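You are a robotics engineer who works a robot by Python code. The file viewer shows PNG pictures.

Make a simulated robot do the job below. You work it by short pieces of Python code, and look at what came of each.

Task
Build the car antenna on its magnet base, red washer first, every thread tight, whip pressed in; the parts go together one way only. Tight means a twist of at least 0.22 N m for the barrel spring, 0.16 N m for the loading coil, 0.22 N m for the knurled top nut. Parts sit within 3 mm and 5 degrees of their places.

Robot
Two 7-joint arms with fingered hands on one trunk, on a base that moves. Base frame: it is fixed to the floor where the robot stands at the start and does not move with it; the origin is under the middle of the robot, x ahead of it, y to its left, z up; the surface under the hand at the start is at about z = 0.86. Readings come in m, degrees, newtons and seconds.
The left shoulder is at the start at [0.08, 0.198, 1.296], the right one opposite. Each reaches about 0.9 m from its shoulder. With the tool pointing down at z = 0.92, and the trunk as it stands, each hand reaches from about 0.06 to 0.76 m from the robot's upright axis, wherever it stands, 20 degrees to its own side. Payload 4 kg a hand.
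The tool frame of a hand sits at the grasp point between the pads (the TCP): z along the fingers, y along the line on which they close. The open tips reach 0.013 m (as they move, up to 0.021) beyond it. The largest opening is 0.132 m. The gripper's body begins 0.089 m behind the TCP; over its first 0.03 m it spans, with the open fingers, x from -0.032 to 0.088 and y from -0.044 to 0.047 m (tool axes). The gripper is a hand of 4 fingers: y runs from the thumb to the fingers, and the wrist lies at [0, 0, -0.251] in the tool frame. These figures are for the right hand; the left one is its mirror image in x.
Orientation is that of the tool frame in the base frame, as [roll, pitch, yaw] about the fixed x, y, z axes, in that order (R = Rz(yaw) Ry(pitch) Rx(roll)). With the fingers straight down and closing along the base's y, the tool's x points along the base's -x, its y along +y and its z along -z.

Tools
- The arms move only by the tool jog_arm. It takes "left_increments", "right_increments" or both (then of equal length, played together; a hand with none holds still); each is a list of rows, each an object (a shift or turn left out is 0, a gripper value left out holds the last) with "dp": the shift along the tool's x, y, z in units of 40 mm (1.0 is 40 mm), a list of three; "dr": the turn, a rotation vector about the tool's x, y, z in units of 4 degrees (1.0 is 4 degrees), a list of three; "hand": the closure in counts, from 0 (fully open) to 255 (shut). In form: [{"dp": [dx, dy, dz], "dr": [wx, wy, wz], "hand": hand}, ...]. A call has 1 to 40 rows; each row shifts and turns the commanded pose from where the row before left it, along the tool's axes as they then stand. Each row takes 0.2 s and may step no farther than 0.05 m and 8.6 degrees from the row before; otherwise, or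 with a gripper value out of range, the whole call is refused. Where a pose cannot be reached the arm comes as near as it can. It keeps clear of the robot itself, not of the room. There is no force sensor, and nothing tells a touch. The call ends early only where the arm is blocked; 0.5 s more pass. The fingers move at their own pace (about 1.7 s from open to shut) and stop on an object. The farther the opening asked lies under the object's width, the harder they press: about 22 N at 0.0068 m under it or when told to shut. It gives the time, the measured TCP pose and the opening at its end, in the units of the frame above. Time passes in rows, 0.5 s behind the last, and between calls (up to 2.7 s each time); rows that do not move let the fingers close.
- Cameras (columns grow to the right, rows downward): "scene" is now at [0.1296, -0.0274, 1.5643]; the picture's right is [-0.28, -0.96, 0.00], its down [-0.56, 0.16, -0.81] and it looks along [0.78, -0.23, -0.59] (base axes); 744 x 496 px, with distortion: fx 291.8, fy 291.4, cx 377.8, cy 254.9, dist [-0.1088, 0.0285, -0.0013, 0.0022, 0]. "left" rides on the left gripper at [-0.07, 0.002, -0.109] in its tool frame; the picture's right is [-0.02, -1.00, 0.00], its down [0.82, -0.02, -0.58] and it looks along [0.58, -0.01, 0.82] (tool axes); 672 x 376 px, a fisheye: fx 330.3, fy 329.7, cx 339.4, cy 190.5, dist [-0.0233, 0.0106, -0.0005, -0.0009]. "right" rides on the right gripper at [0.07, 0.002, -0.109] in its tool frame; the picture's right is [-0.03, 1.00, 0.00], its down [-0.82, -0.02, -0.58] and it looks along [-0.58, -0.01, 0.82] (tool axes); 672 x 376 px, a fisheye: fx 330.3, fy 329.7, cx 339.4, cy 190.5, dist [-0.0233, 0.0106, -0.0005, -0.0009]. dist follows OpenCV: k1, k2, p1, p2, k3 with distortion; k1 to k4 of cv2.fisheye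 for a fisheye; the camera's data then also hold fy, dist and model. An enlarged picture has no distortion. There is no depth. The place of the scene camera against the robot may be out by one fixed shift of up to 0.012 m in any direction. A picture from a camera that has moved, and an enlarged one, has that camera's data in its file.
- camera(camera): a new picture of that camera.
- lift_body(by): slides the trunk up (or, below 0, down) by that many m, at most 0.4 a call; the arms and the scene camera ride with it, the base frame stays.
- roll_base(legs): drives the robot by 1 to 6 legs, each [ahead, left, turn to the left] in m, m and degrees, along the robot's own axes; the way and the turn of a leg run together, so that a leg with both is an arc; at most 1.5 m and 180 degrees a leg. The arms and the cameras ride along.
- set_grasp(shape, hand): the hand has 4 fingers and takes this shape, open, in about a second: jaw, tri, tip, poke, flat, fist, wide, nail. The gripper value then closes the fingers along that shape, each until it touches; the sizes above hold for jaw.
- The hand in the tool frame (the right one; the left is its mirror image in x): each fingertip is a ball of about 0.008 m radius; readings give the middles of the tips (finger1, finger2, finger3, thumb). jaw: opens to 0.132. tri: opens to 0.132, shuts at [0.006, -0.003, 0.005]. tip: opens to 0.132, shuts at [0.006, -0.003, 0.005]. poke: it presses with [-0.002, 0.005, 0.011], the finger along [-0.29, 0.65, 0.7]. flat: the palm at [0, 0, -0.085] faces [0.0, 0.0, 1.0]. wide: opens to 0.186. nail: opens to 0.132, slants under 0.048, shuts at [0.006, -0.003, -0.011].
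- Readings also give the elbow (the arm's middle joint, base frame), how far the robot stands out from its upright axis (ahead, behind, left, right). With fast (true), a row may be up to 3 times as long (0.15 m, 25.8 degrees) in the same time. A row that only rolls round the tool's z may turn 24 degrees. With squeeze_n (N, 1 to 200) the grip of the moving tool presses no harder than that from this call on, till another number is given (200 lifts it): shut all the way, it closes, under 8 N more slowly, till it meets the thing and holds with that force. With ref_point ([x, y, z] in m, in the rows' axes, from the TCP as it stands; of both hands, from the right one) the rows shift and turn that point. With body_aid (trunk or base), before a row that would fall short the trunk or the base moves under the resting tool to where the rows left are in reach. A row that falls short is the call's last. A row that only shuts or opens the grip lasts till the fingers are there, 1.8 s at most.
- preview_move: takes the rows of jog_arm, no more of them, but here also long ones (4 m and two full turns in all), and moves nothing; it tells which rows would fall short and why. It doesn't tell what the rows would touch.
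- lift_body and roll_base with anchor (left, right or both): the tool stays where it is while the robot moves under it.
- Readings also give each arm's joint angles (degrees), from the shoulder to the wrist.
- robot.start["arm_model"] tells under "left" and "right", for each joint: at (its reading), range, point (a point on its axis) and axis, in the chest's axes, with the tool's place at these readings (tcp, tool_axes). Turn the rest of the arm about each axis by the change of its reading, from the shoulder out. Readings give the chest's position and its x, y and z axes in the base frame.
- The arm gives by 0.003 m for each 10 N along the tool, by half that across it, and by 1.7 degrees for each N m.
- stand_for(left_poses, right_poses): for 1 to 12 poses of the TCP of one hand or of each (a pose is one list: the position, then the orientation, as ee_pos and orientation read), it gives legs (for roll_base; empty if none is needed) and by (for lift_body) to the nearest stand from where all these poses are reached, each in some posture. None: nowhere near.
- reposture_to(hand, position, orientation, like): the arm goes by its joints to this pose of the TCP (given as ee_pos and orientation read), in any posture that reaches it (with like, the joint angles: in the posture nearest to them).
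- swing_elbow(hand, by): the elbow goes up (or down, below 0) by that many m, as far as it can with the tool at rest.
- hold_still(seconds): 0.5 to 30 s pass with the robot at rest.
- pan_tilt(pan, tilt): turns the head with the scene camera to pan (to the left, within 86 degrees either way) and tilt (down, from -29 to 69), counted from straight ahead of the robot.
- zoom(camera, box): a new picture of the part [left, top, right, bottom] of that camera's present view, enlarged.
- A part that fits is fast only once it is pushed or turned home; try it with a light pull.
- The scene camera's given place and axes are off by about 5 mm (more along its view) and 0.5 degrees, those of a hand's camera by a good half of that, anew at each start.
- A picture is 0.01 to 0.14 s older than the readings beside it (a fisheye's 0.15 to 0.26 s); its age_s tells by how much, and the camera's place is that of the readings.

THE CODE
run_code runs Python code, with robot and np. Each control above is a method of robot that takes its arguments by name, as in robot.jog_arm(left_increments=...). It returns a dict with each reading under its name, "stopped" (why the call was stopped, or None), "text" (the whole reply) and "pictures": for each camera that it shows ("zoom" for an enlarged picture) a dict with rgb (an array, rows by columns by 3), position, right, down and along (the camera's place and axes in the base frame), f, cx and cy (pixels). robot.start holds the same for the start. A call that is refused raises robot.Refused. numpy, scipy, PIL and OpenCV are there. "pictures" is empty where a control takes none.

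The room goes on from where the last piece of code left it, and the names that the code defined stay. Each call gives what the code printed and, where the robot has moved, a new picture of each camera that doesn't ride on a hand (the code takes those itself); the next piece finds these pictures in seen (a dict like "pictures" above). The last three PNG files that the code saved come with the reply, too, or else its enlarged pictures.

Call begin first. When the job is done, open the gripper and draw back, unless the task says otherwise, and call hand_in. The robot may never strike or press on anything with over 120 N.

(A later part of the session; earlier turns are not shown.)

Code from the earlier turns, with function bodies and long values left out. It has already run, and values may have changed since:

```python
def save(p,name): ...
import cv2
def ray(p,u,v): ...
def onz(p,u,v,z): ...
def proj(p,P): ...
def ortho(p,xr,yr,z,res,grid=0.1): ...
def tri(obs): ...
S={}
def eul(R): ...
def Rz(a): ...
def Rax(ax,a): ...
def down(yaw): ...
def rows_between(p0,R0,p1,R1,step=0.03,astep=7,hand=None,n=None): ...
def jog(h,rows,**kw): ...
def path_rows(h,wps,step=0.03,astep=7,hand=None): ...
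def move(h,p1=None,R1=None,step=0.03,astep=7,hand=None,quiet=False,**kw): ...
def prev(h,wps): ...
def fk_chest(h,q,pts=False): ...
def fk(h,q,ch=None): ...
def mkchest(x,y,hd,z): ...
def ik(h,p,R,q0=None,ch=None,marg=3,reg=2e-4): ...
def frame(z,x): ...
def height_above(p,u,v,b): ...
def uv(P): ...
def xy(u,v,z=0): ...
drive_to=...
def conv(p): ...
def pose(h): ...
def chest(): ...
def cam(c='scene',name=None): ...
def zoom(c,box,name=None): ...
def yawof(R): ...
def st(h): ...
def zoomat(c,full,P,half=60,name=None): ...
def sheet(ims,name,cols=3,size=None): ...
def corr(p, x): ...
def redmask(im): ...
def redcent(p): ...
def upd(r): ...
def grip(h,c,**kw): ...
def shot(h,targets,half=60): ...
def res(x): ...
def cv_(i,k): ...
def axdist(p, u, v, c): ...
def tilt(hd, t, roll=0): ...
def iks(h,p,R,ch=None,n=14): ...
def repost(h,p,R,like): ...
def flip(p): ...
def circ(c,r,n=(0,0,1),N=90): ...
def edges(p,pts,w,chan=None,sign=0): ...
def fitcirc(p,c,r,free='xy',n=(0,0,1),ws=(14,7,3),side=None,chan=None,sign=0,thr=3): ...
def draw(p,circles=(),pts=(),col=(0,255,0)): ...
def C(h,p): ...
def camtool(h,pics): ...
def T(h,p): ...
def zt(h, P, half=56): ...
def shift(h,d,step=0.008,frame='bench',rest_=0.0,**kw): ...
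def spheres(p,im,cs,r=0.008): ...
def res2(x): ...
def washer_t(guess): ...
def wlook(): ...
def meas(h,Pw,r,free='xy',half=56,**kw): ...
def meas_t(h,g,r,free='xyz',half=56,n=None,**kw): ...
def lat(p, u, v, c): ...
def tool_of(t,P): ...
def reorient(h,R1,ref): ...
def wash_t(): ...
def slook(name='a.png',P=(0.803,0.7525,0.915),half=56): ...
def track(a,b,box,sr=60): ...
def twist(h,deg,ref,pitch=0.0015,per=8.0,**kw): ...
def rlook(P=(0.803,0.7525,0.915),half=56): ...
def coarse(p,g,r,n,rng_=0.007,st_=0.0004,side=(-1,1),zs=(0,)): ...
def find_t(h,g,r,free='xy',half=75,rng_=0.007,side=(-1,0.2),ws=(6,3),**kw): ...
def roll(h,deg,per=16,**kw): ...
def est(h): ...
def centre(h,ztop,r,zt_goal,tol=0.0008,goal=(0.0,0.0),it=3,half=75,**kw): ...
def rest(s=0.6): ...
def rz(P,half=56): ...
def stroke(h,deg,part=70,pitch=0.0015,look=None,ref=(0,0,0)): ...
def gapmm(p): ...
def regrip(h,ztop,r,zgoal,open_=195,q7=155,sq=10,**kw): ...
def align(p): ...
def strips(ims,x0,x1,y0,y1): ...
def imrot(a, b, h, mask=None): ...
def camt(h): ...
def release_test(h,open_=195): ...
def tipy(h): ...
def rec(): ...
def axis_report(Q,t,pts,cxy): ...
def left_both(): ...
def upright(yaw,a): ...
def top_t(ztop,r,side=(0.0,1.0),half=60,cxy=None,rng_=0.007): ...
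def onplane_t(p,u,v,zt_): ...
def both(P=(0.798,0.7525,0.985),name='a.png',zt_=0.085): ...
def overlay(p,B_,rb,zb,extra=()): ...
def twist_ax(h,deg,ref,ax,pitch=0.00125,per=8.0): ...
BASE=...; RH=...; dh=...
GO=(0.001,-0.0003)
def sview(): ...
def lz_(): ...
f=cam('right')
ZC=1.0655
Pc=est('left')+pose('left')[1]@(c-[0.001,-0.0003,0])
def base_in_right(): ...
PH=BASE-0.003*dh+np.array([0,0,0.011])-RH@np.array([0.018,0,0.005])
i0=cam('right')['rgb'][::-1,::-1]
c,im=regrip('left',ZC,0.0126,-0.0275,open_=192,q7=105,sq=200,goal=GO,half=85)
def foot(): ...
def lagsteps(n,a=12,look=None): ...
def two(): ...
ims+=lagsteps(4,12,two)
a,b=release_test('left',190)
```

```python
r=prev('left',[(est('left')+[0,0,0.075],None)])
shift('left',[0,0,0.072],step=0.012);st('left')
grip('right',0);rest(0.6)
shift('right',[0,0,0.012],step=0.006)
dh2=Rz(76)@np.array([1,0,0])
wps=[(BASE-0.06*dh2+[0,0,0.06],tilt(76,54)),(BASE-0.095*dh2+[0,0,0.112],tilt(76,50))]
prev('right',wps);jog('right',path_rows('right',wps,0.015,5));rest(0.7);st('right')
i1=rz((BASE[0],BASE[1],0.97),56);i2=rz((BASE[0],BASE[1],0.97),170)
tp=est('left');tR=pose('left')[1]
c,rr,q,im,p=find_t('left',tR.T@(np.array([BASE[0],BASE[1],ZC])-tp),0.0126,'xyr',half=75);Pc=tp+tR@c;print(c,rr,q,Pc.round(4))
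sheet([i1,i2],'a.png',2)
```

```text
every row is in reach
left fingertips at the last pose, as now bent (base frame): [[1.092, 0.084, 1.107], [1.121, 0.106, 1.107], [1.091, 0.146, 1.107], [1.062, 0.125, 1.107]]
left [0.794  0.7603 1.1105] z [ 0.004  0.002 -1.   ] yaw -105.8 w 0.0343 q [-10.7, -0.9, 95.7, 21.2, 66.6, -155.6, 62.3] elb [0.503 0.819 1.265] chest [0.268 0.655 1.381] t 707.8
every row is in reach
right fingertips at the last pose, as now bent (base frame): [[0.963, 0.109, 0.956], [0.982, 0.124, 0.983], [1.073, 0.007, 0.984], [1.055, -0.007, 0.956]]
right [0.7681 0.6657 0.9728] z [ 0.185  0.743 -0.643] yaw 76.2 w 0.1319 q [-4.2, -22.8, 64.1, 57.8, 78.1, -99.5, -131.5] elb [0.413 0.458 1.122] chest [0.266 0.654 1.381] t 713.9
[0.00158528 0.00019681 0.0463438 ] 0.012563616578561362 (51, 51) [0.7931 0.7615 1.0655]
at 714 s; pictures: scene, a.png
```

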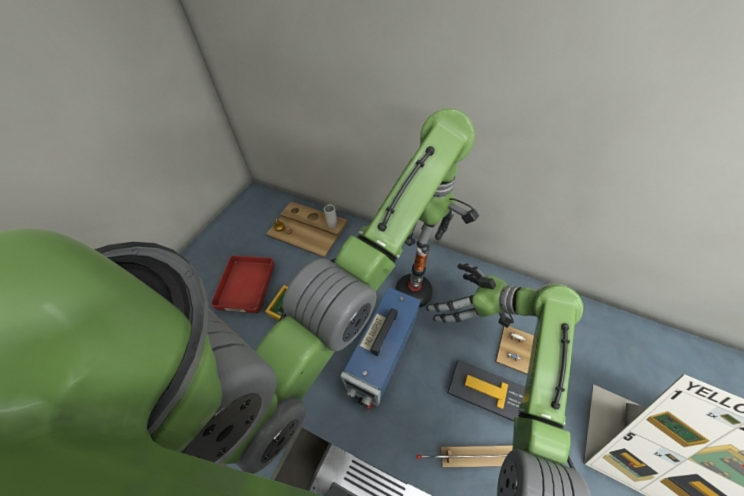

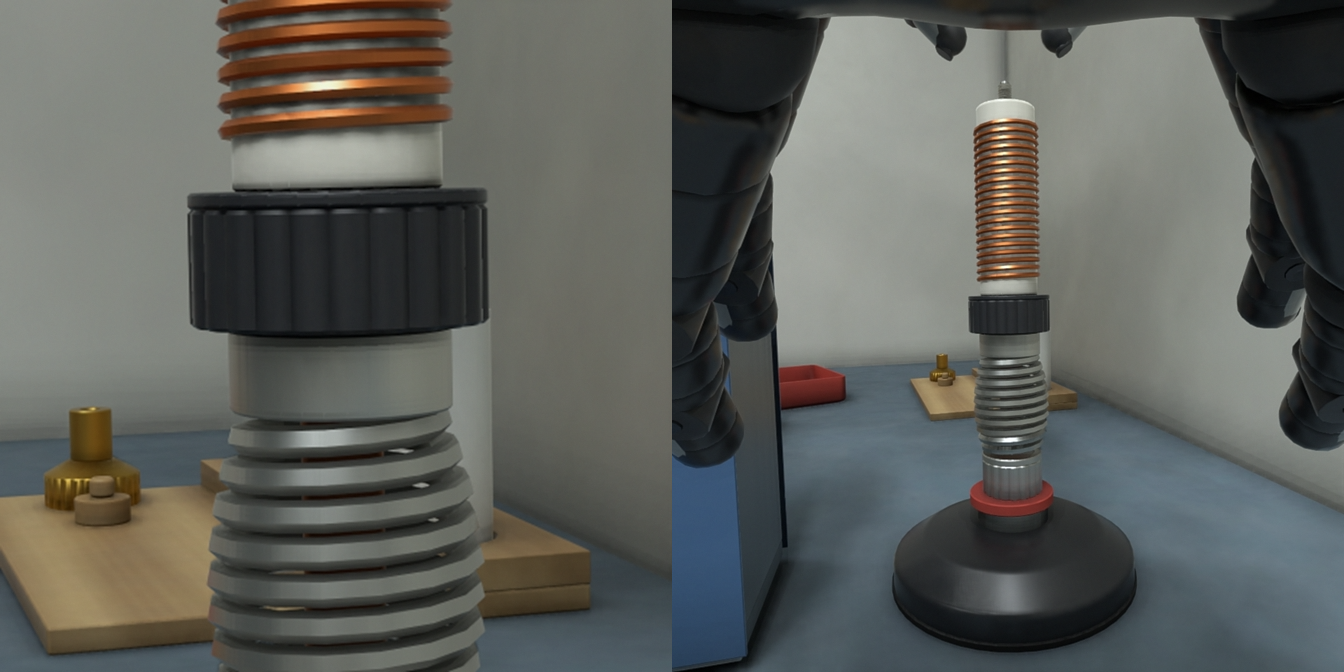

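```python
BASE[:2]=(0.7927,0.7607)
move('right',BASE-0.095*dh2+[0,0,0.205],tilt(76,50),step=0.015)
wps=[((0.795,0.85,1.115),down(-120)),((0.81,1.0,1.07),down(-170)),((0.83,1.08,1.03),down(-180))]
prev('left',wps);jog('left',path_rows('left',wps,0.025,8));st('left')
drive_to(0.31,0.655,None,anchor='both');st('left');st('right')
upd(robot.lift_body(by=-0.04,anchor='both'));st('left')
r=prev('left',[((0.9133,1.1014,1.0),down(-180)),((0.9133,1.1014,0.919),down(-180))])
move('left',(0.9125,1.1014,1.0),down(-180),step=0.015);grip('left',180);rest(0.7);st('left')
tp=est('left');tR=pose('left')[1]
c,rr,q,im,p=find_t('left',tR.T@(np.array([0.9133,1.1014,0.947])-tp),0.0177,'xyr',half=75);print(c,rr,q,(tp+tR@c).round(4))
sheet([im,cam('left')],'a.png',2)
```

```text
right [0.7718 0.668  1.0668] z [ 0.187  0.743 -0.643] yaw 76.2 w 0.1319 q [-4.6, -24.4, 75.5, 59.8, 82.5, -110.2, -117.4] elb [0.423 0.459 1.154] chest [0.265 0.654 1.384] t 715.7
every row is in reach
left fingertips at the last pose, as now bent (base frame): [[1.288, 0.336, 1.023], [1.317, 0.314, 1.023], [1.347, 0.354, 1.023], [1.319, 0.376, 1.023]]
left [0.8284 1.081  1.0264] z [-0.005 -0.003 -1.   ] yaw 180.0 w 0.0343 q [26.4, 20.7, 53.3, 35.5, 54.9, -141.2, -60.7] elb [0.553 0.949 1.211] chest [0.267 0.657 1.381] t 719.1
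robot 0.6477 0.3318 -38.6 [0.309 0.659]
left [0.8285 1.0817 1.0264] z [-0.     0.002 -1.   ] yaw -179.8 w 0.0343 q [28.7, 7.5, 64.8, 39.9, 58.9, -146.5, -58.8] elb [0.563 0.943 1.197] chest [0.312 0.657 1.38 ] t 720.6
right [0.7707 0.6707 1.066 ] z [ 0.186  0.742 -0.644] yaw 76.0 w 0.1319 q [-5.1, -37.3, 80.1, 69.2, 82.7, -110.9, -115.9] elb [0.426 0.46  1.148] chest [0.312 0.657 1.38 ] t 720.6
left [0.8269 1.0834 1.0269] z [-0.002  0.002 -1.   ] yaw -179.8 w 0.0343 q [28.7, 8.4, 67.1, 38.5, 62.5, -150.9, -55.2] elb [0.565 0.944 1.189] chest [0.311 0.656 1.362] t 722.8
every row is in reach
left fingertips at the last pose, as now bent (base frame): [[1.365, 0.3, 0.914], [1.394, 0.278, 0.914], [1.424, 0.318, 0.914], [1.396, 0.34, 0.914]]
left [0.9126 1.0961 1.    ] z [-0.     0.002 -1.   ] yaw -179.8 w 0.0343 q [26.0, 34.9, 39.0, 30.1, 47.4, -130.7, -67.7] elb [0.633 0.964 1.215] chest [0.314 0.656 1.365] t 725.3
left [0.9124 1.0959 0.9999] z [-0.002  0.002 -1.   ] yaw -179.8 w 0.0386 q [26.0, 34.9, 38.9, 30.0, 47.4, -130.7, -67.7] elb [0.633 0.964 1.215] chest [0.314 0.656 1.365] t 726.6
[ 0.00168052 -0.00434496  0.05290778] 0.017899553024178474 (51, 51) [0.9139 1.1003 0.947 ]
at 727 s; pictures: scene, a.png
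```

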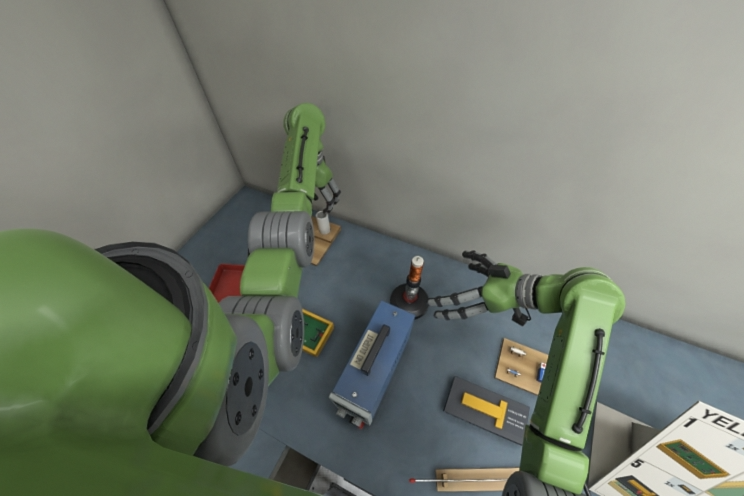

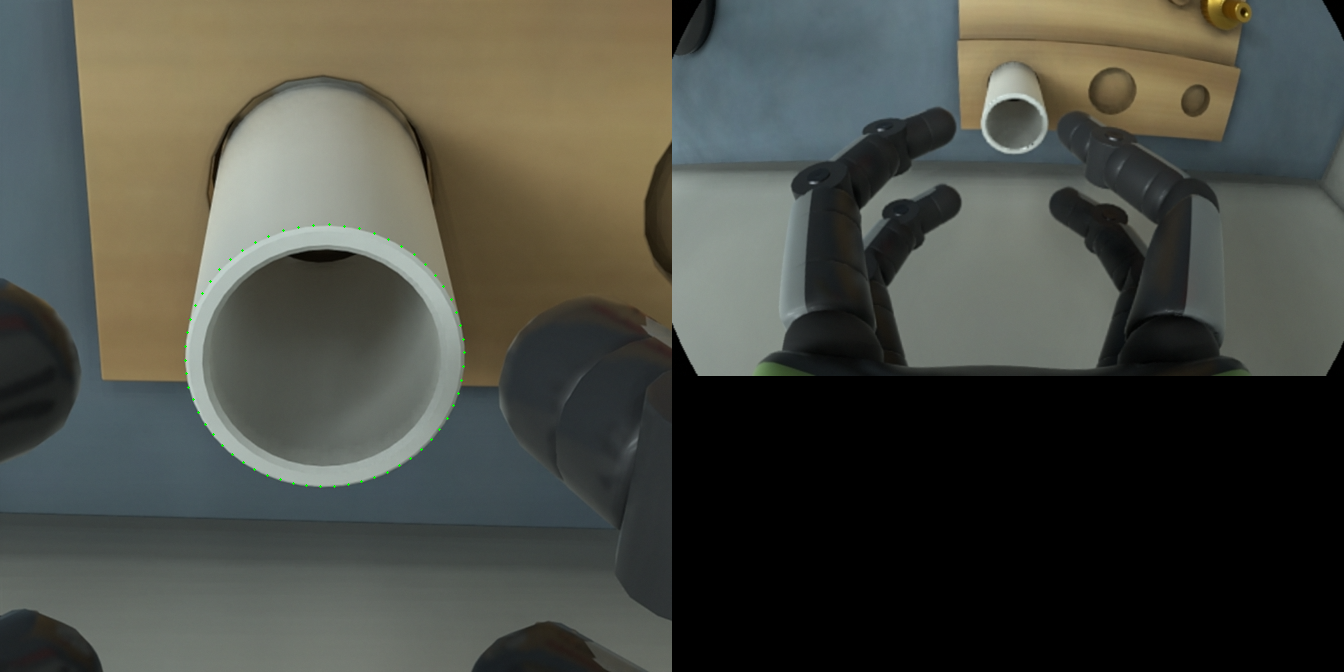

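```python
GS=(0.0003,-0.0003)
shift('left',[c[0]-GS[0],c[1]-GS[1],c[2]-0.02],frame='tool',step=0.008,rest_=0.7)
c,im=centre('left',0.947,0.0179,0.018,goal=GS,it=2,half=85)
shift('left',[0,0,0.04],frame='tool',step=0.007,rest_=0.7)
c,im0=centre('left',0.947,0.0179,-0.0225,goal=GS,half=100);st('left')
if c is not None:
    grip('left',255,squeeze_n=7);rest(1.0);print(S['left_fingertips'])
    shift('left',[0,0,0.014],step=0.003);shift('left',[0,0,0.01],step=0.005,rest_=0.8);st('left');print(S['left_fingertips'])
    c1,rr,q,im,p=find_t('left',c,0.0179,'xyr',half=120,rng_=0.004);print(c1,rr,q)
    sheet([im,rz((0.9133,1.1014,0.93),45)],'a.png',2)
```

```text
centre [1.3 1.1 1.4] 17.73 (48, 51)
  centre [-1.2  0.7 -0.1] 17.65 (49, 51)
  centre [-0.9 -1.7 -0.3] 17.95 (50, 51)
  centre [-0.2  0.7  0.8] 18.01 (48, 51)
left [0.9149 1.1018 0.9253] z [-0.002  0.002 -1.   ] yaw -179.8 w 0.0386 q [26.4, 37.9, 26.0, 30.5, 38.4, -115.7, -77.0] elb [0.637 0.964 1.192] chest [0.314 0.656 1.365] t 733.5
[[-0.0187, 0.0147, 0.0046], [0.0176, 0.0152, 0.0053], [0.0174, -0.0139, 0.005], [-0.0189, -0.0144, 0.0044]]
left [0.9152 1.1022 0.9499] z [-0.002  0.002 -1.   ] yaw -179.8 w 0.0145 q [26.4, 37.4, 29.7, 30.2, 40.9, -120.1, -74.6] elb [0.635 0.969 1.199] chest [0.314 0.656 1.365] t 738.9
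[[-0.0187, 0.0147, 0.0046], [0.0176, 0.0152, 0.0053], [0.0174, -0.0139, 0.005], [-0.0189, -0.0144, 0.0044]]
[ 1.70794008e-03  6.08325342e-05 -2.16568078e-02] 0.018141476018891163 (51, 51)
at 739 s; pictures: scene, a.png
```

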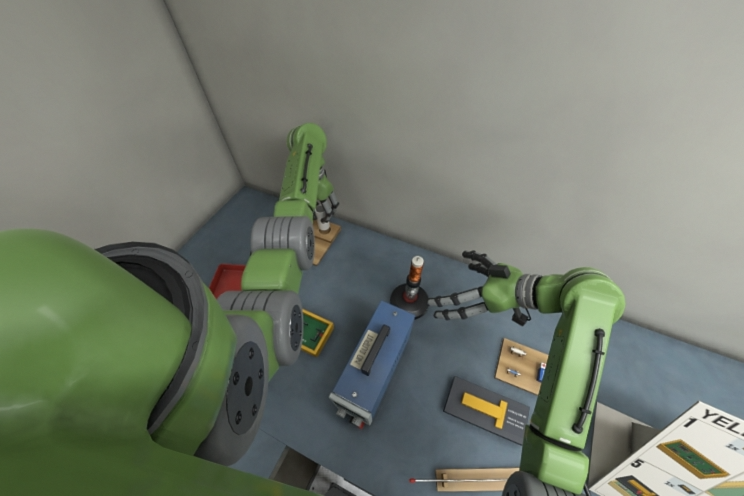

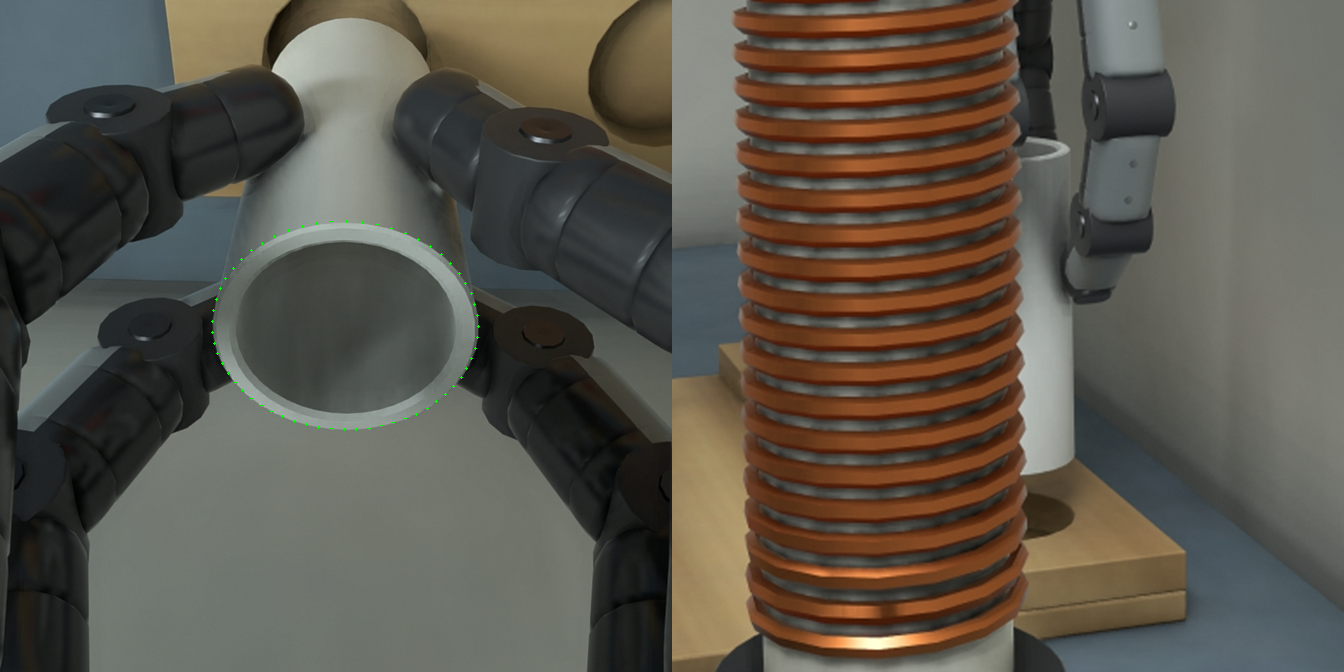

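```python
SL=c1.copy()
wps=[((0.905,1.10,0.985),None),((0.81,1.09,1.01),None),((0.78,1.0,1.03),down(-150))]
jog('left',path_rows('left',wps,0.015,7));st('left')
upd(robot.lift_body(by=0.07,anchor='right'));st('left');st('right')
drive_to(0.22,0.655,None,anchor='both');st('left');st('right')
wps=[((0.79,0.92,1.15),down(-110)),((BASE[0],BASE[1],1.148),down(-105))]
r=prev('left',wps)
if 'every row' in r['text']:
    jog('left',path_rows('left',wps,0.02,7));rest(0.8);st('left')
    Q1=rz((BASE[0],BASE[1],1.10),100);t1=(est('left'),pose('left')[1])
    r=prev('left',[((BASE[0],BASE[1],1.148),down(-14))])
    if 'every row' in r['text']:
        move('left',(BASE[0],BASE[1],1.148),down(-14),astep=8);rest(0.8)
    Q2=rz((BASE[0],BASE[1],1.10),100);t2=(est('left'),pose('left')[1])
    sheet([Q1,Q2],'a.png',2)
```

```text
left [0.78   1.0007 1.0317] z [ 0.005  0.001 -1.   ] yaw -150.0 w 0.0137 q [22.0, -17.8, 92.6, 40.2, 64.5, -153.0, -16.9] elb [0.503 0.895 1.187] chest [0.312 0.655 1.357] t 742.8
left [0.7799 1.0002 1.101 ] z [ 0.005 -0.001 -1.   ] yaw -150.0 w 0.0133 q [22.0, -17.7, 95.4, 37.1, 64.2, -152.6, -17.2] elb [0.504 0.895 1.258] chest [0.312 0.656 1.419] t 744.6
right [0.77   0.6698 1.0671] z [ 0.183  0.745 -0.641] yaw 76.1 w 0.1319 q [-5.1, -36.0, 74.6, 68.2, 80.4, -105.9, -122.0] elb [0.419 0.461 1.175] chest [0.312 0.656 1.419] t 744.6
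robot 0.5726 0.3803 -38.8 [0.22  0.651]
left [0.7796 1.0003 1.101 ] z [ 0.005 -0.001 -1.   ] yaw -150.1 w 0.0133 q [18.8, 10.0, 75.0, 26.6, 57.9, -145.1, -20.2] elb [0.493 0.907 1.274] chest [0.224 0.652 1.419] t 747.6
right [0.7683 0.6688 1.066 ] z [ 0.187  0.742 -0.644] yaw 75.9 w 0.1319 q [-4.8, -12.8, 66.7, 51.1, 79.9, -104.6, -124.2] elb [0.415 0.461 1.187] chest [0.224 0.652 1.419] t 747.6
every row is in reach
left fingertips at the last pose, as now bent (base frame): [[1.087, 0.094, 1.143], [1.115, 0.117, 1.143], [1.098, 0.139, 1.143], [1.07, 0.117, 1.143]]
left [0.7928 0.7617 1.148 ] z [ 0.002 -0.    -1.   ] yaw -105.2 w 0.0131 q [-9.2, 13.4, 87.4, 11.2, 58.5, -146.0, 53.4] elb [0.498 0.814 1.319] chest [0.224 0.651 1.416] t 752.5
every row is in reach
left fingertips at the last pose, as now bent (base frame): [[1.115, 0.111, 1.143], [1.092, 0.139, 1.143], [1.07, 0.122, 1.143], [1.092, 0.093, 1.143]]
left [0.7909 0.7614 1.1487] z [-0.001  0.004 -1.   ] yaw -13.8 w 0.0131 q [-9.3, 15.6, 91.9, 2.9, 55.7, -142.7, 142.3] elb [0.495 0.815 1.33 ] chest [0.224 0.651 1.405] t 755.4
at 756 s; pictures: scene, a.png
```

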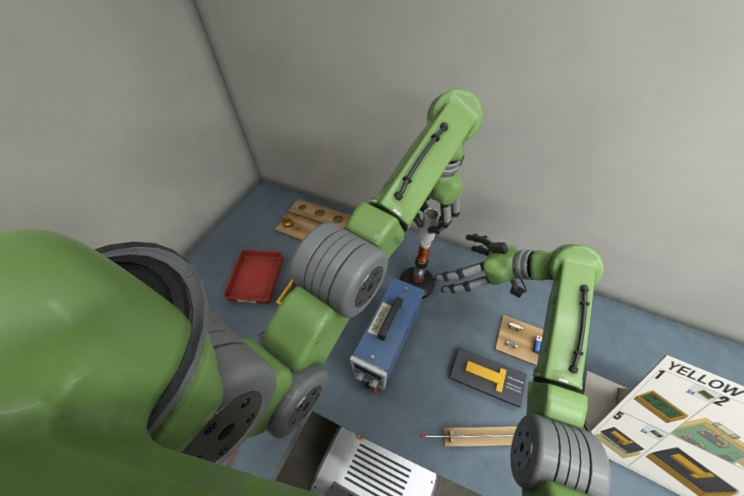

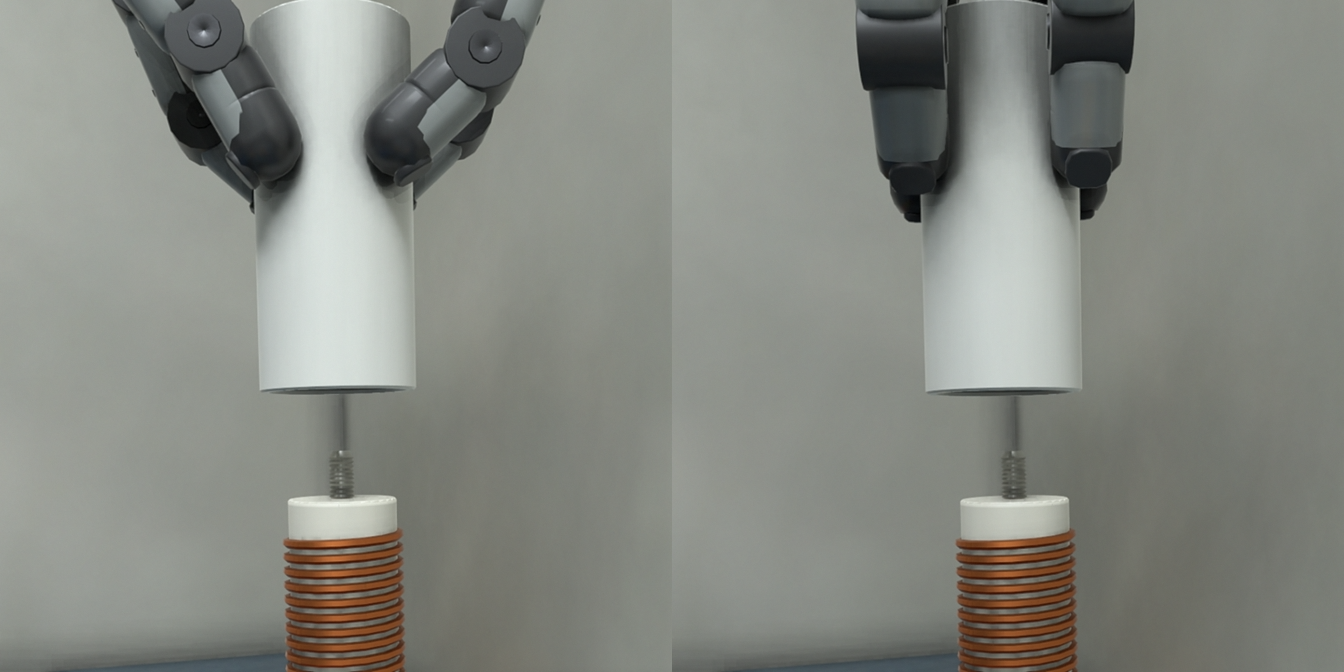

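```python
axis_report(Q1,t1,dict(stud=(341.5,455),low=(346,660),bot=(337.5,389),top=(330.5,20)),BASE)
axis_report(Q2,t2,dict(stud=(341.5,455),low=(346,660),bot=(331.5,391),top=(328.5,230)),BASE)
SB=np.array([0.0012,0.0,0.0565])
shift('left',[-0.002,-0.0005,0.016],frame='tool',step=0.006,rest_=0.8);st('left')
def overlay2(p,B_,rb,zb,lst):
    nt=pose('left')[1].T@np.array([0,0,1.])
    return draw(p,[(B_,rb,nt)]+[(B_-nt*(zb-z_),r_,nt) for z_,r_ in lst])
LST=[(1.0655,0.0126),(0.9865,0.018),(0.8993,0.0188)]
p=T('left',zt('left',(0,0,0.085),60))
sheet([overlay2(p,SB,0.0179,est('left')[2]-SB[2],LST),rz((BASE[0],BASE[1],1.07),56)],'a.png',2)
```

```text
stud off stud 0.00 z 1.0779 off tool axis -0.15
low off stud 0.13 z 1.0307 off tool axis -0.11
bot off stud -0.61 z 1.0928 off tool axis -0.74
top off stud -0.58 z 1.1729 off tool axis -0.56
side dir in tool [0.009 1.    0.002] raw stud 0.69
stud off stud 0.00 z 1.0780 off tool axis 1.07
low off stud 0.13 z 1.0308 off tool axis 1.29
bot off stud -1.98 z 1.0925 off tool axis -0.93
top off stud -1.93 z 1.1280 off tool axis -0.95
side dir in tool [-1.    -0.014 -0.002] raw stud 0.63
left [0.7948 0.7599 1.1319] z [-0.001  0.004 -1.   ] yaw -13.9 w 0.0136 q [-9.4, 14.3, 89.0, 6.2, 54.4, -140.9, 140.9] elb [0.497 0.811 1.312] chest [0.223 0.651 1.407] t 758.1
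at 758 s; pictures: scene, a.png
```

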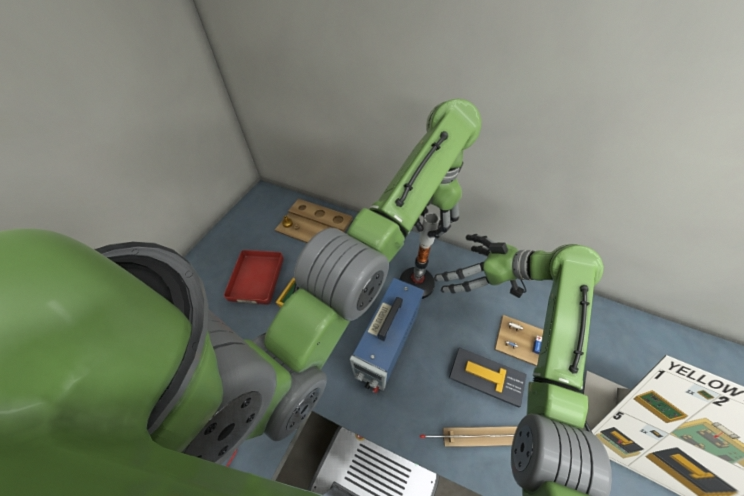

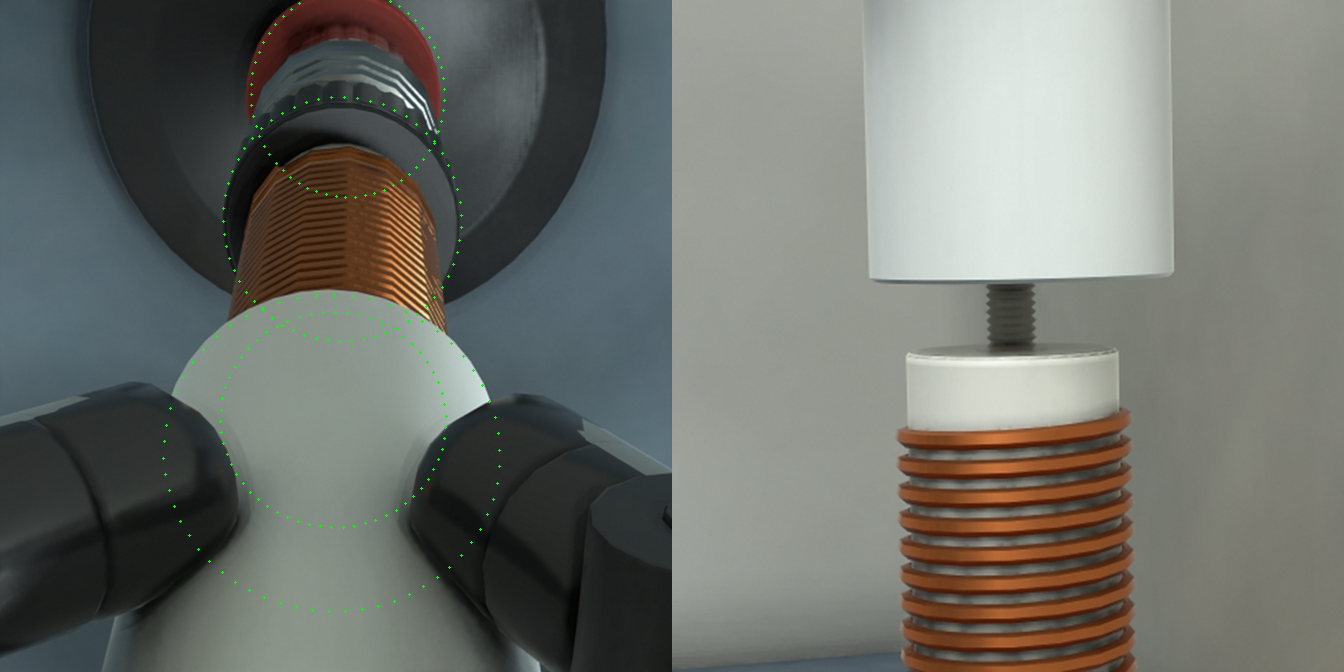

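```python
nt=pose('left')[1].T@np.array([0,0,1.])
shift('left',np.array([0.0011,0,0])-nt*0.004,frame='tool',step=0.004,rest_=0.6)
shift('left',-nt*0.009,frame='tool',step=0.003,rest_=0.7);st('left')
def slv(zr=None):
    p=T('left',zt('left',(0,0,0.085),60));zb=est('left')[2]-SB[2]
    c1,rr,q,im,_=find_t('left',SL,0.0181,'xyr',half=120,rng_=0.003);print('top in hand',(c1*1e3).round(2),round(rr*1e3,2),'bottom z',round(zb,4))
    return [overlay2(p,SB,0.0179,zb,LST[1:]),rz((BASE[0],BASE[1],zb-0.005),56)]
sheet(slv(),'a.png',2)
```

```text
left [0.7937 0.7588 1.1192] z [-0.001  0.004 -1.   ] yaw -13.9 w 0.0136 q [-9.5, 12.5, 88.4, 7.6, 53.1, -139.2, 139.6] elb [0.493 0.81  1.308] chest [0.223 0.651 1.407] t 761.2
top in hand [  1.61   0.21 -21.66] 18.06 bottom z 1.0632
at 761 s; pictures: scene, a.png
```

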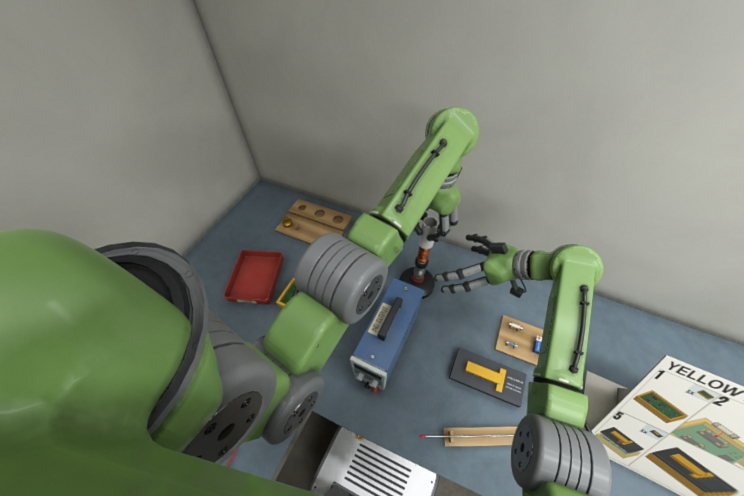

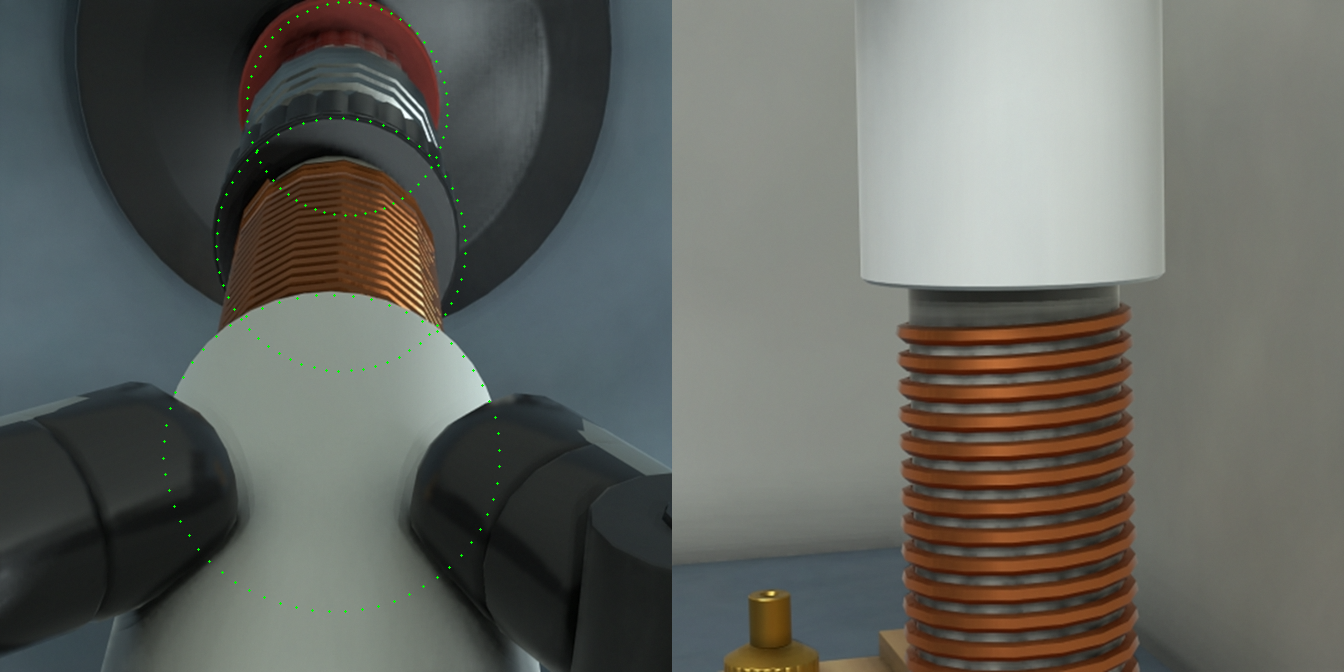

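```python
shift('left',np.array([0,0.0004,0])-nt*0.012,frame='tool',step=0.003,rest_=0.6);i1=slv()
shift('left',-nt*0.025,frame='tool',step=0.004,rest_=0.6);i2=slv();st('left')
sheet(i1+i2,'a.png',2,size=560)
```

```text
top in hand [  1.65   0.26 -21.66] 18.05 bottom z 1.0512
top in hand [  1.67   0.11 -21.66] 18.08 bottom z 1.0259
left [0.7933 0.7613 1.0818] z [ 0.001  0.005 -1.   ] yaw -13.9 w 0.0136 q [-9.4, 8.5, 85.5, 11.6, 49.1, -133.5, 135.6] elb [0.489 0.81  1.291] chest [0.223 0.651 1.407] t 765.6
at 766 s; pictures: scene, a.png
```

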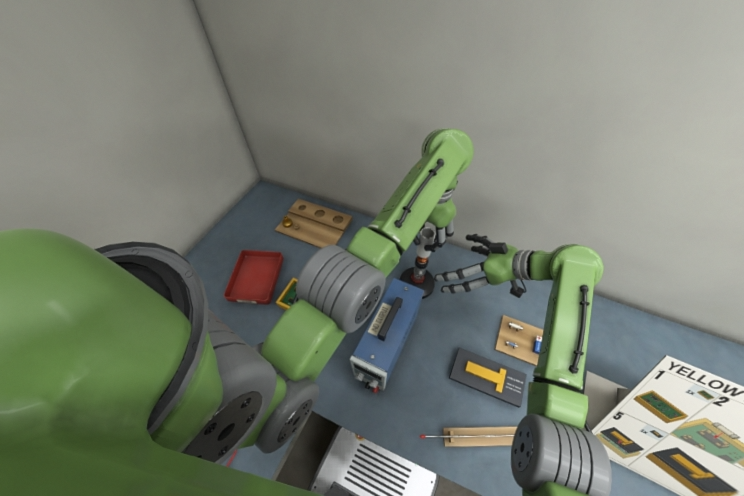

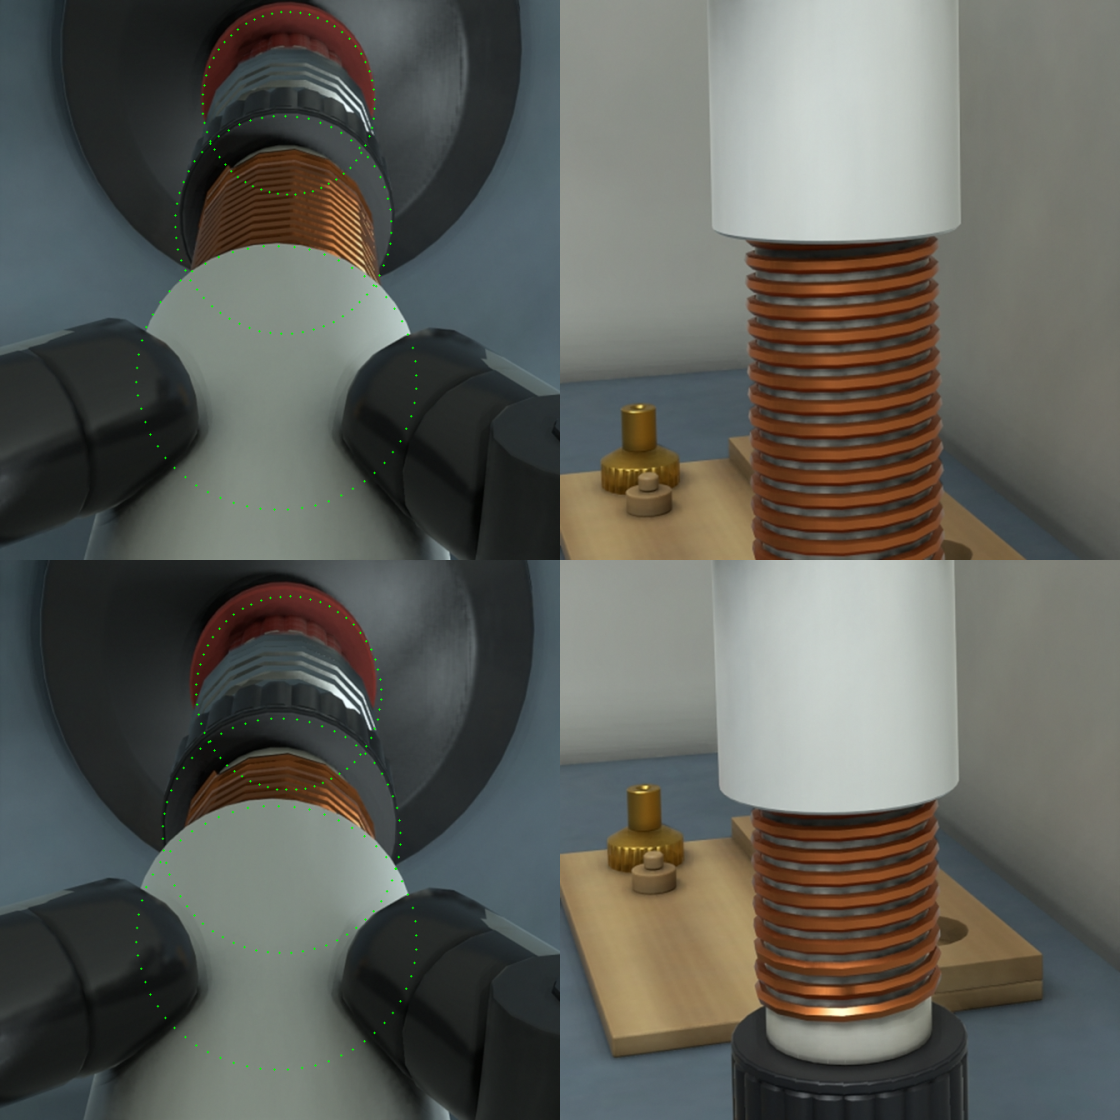

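```python
nt=pose('left')[1].T@np.array([0,0,1.])
shift('left',np.array([-0.0008,0,0])-nt*0.018,frame='tool',step=0.004,rest_=0.6)
shift('left',-nt*0.018,frame='tool',step=0.004,rest_=0.6);i2=slv();st('left')
sheet(i2,'a.png',2)
```

```text
top in hand [  1.67  -0.27 -21.66] 18.09 bottom z 0.9901
left [0.7933 0.7603 1.0463] z [-0.001  0.004 -1.   ] yaw -13.9 w 0.0135 q [-9.3, 6.9, 81.0, 14.3, 45.4, -127.9, 131.8] elb [0.487 0.812 1.27 ] chest [0.223 0.651 1.407] t 769.5
at 769 s; pictures: scene, a.png
```

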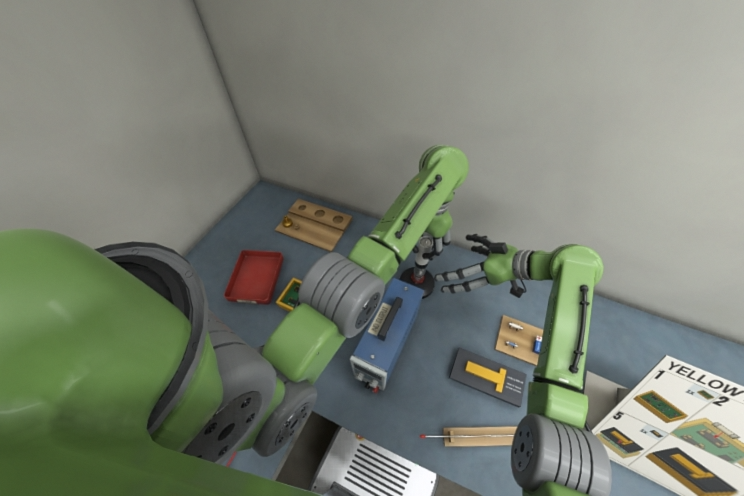

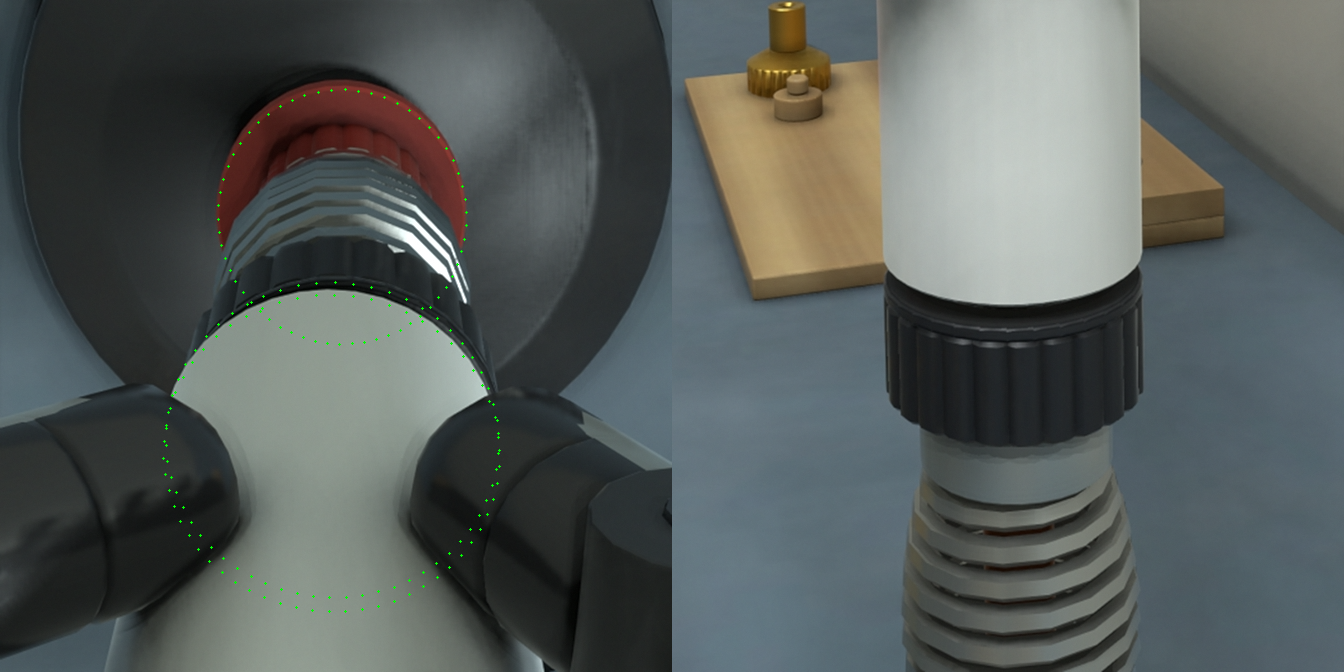

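```python
shift('left',-nt*0.0038,frame='tool',step=0.002,rest_=0.6);i0=rz((BASE[0],BASE[1],0.987),56)
grip('left',178);rest(0.6)
shift('left',[0,0,0.075],step=0.01,rest_=0.7);st('left')
tp=est('left');tR=pose('left')[1]
c,rr,q,im,p=find_t('left',tR.T@(np.array([BASE[0],BASE[1],ZC])-tp),0.0179,'xyr',half=60);Pc=tp+tR@c;print(c,rr,q,Pc.round(4))
sheet([i0,rz((BASE[0],BASE[1],0.987),56),im,rz((BASE[0],BASE[1],1.066),56)],'a.png',2,size=600)
```

```text
left [0.7948 0.7618 1.1159] z [-0.001  0.004 -1.   ] yaw -13.9 w 0.0408 q [-9.3, 12.4, 86.0, 11.0, 54.3, -140.8, 140.6] elb [0.493 0.815 1.3  ] chest [0.223 0.651 1.407] t 775.7
[ 0.00316816 -0.00071393  0.05104871] 0.018019864868473044 (51, 51) [0.7916 0.7614 1.0655]
at 776 s; pictures: scene, a.png
```

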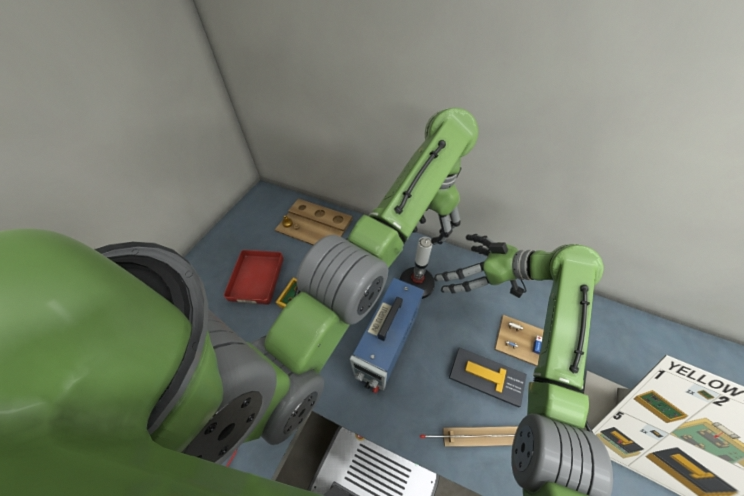

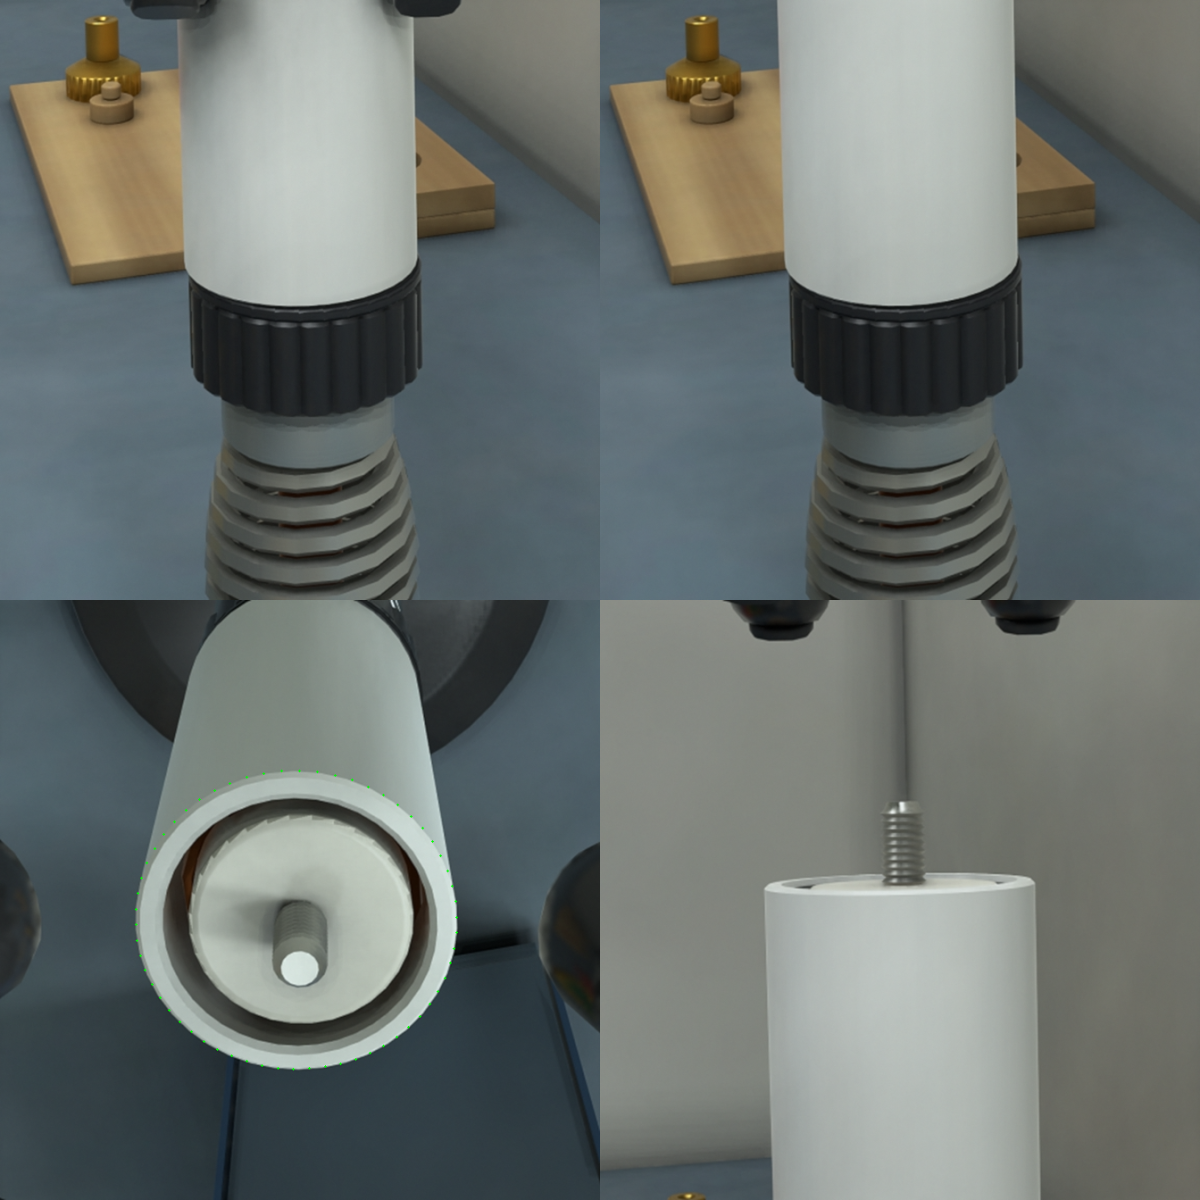

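```python
BASE[:2]=(0.7925,0.7612)
wps=[((0.795,0.85,1.12),down(-60)),((0.79,1.0,1.07),down(-90)),((0.76,1.08,1.02),down(-90))]
prev('left',wps);jog('left',path_rows('left',wps,0.025,8));st('left')
drive_to(0.325,0.66,None,anchor='right');st('left');st('right')
upd(robot.lift_body(by=-0.06,anchor='right'));st('left');st('right')
r=prev('left',[((0.83,1.261,0.95),down(-90)),((0.83,1.261,0.8825),down(-90))])
if 'every row' in r['text']:
    move('left',(0.83,1.26,0.95),down(-90),step=0.015);rest(0.7);st('left')
    tp=est('left');tR=pose('left')[1]
    c,rr,q,im,p=find_t('left',tR.T@(np.array([0.83,1.261,0.903])-tp),0.0079,'xyr',half=56);print(c,rr,q,(tp+tR@c).round(4))
    sheet([im,cam('left')],'a.png',2)
```

```text
every row is in reach
left fingertips at the last pose, as now bent (base frame): [[1.271, 0.356, 1.016], [1.293, 0.384, 1.016], [1.249, 0.418, 1.016], [1.226, 0.389, 1.016]]
left [0.7594 1.079  1.0195] z [-0.    -0.003 -1.   ] yaw -90.0 w 0.0405 q [27.7, 12.3, 57.2, 36.8, 50.5, -134.9, 23.5] elb [0.486 0.94  1.221] chest [0.223 0.653 1.411] t 780.1
robot 0.6622 0.3229 -38.6 [0.326 0.66 ]
left [0.8676 1.0866 1.02  ] z [ 0.002 -0.003 -1.   ] yaw -90.0 w 0.0405 q [27.7, 12.6, 57.1, 36.7, 50.5, -135.0, 23.6] elb [0.597 0.948 1.221] chest [0.33 0.66 1.41] t 783.0
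right [0.7699 0.668  1.0686] z [ 0.185  0.745 -0.641] yaw 76.1 w 0.1319 q [-4.3, -45.9, 85.5, 65.1, 80.1, -104.7, -124.7] elb [0.423 0.461 1.185] chest [0.33 0.66 1.41] t 783.0
left [0.8681 1.0854 0.9589] z [-0.    -0.003 -1.   ] yaw -90.0 w 0.0405 q [27.7, 13.1, 54.0, 39.5, 50.8, -135.4, 23.8] elb [0.595 0.949 1.162] chest [0.33  0.661 1.356] t 784.6
right [0.7712 0.6675 1.0684] z [ 0.185  0.742 -0.644] yaw 75.9 w 0.1319 q [-4.3, -46.2, 91.1, 67.7, 83.7, -112.2, -115.2] elb [0.429 0.464 1.148] chest [0.33  0.661 1.356] t 784.6
every row is in reach
left fingertips at the last pose, as now bent (base frame): [[1.441, 0.458, 0.878], [1.463, 0.486, 0.878], [1.418, 0.52, 0.878], [1.396, 0.491, 0.878]]
left [0.8295 1.2624 0.951 ] z [-0.    -0.005 -1.   ] yaw -90.0 w 0.0405 q [45.1, 38.2, 30.7, 30.2, 42.9, -123.0, -1.5] elb [0.608 1.047 1.194] chest [0.33  0.661 1.35 ] t 787.5
left [0.8302 1.2611 0.9499] z [-0.    -0.003 -1.   ] yaw -90.0 w 0.0405 q [45.0, 38.0, 30.8, 30.3, 42.9, -123.0, -1.5] elb [0.608 1.048 1.19 ] chest [0.33  0.661 1.349] t 788.2
[ 0.00104944 -0.00138178  0.04698627] 0.007461373983728227 (51, 51) [0.8287 1.262  0.903 ]
at 788 s; pictures: scene, a.png
```

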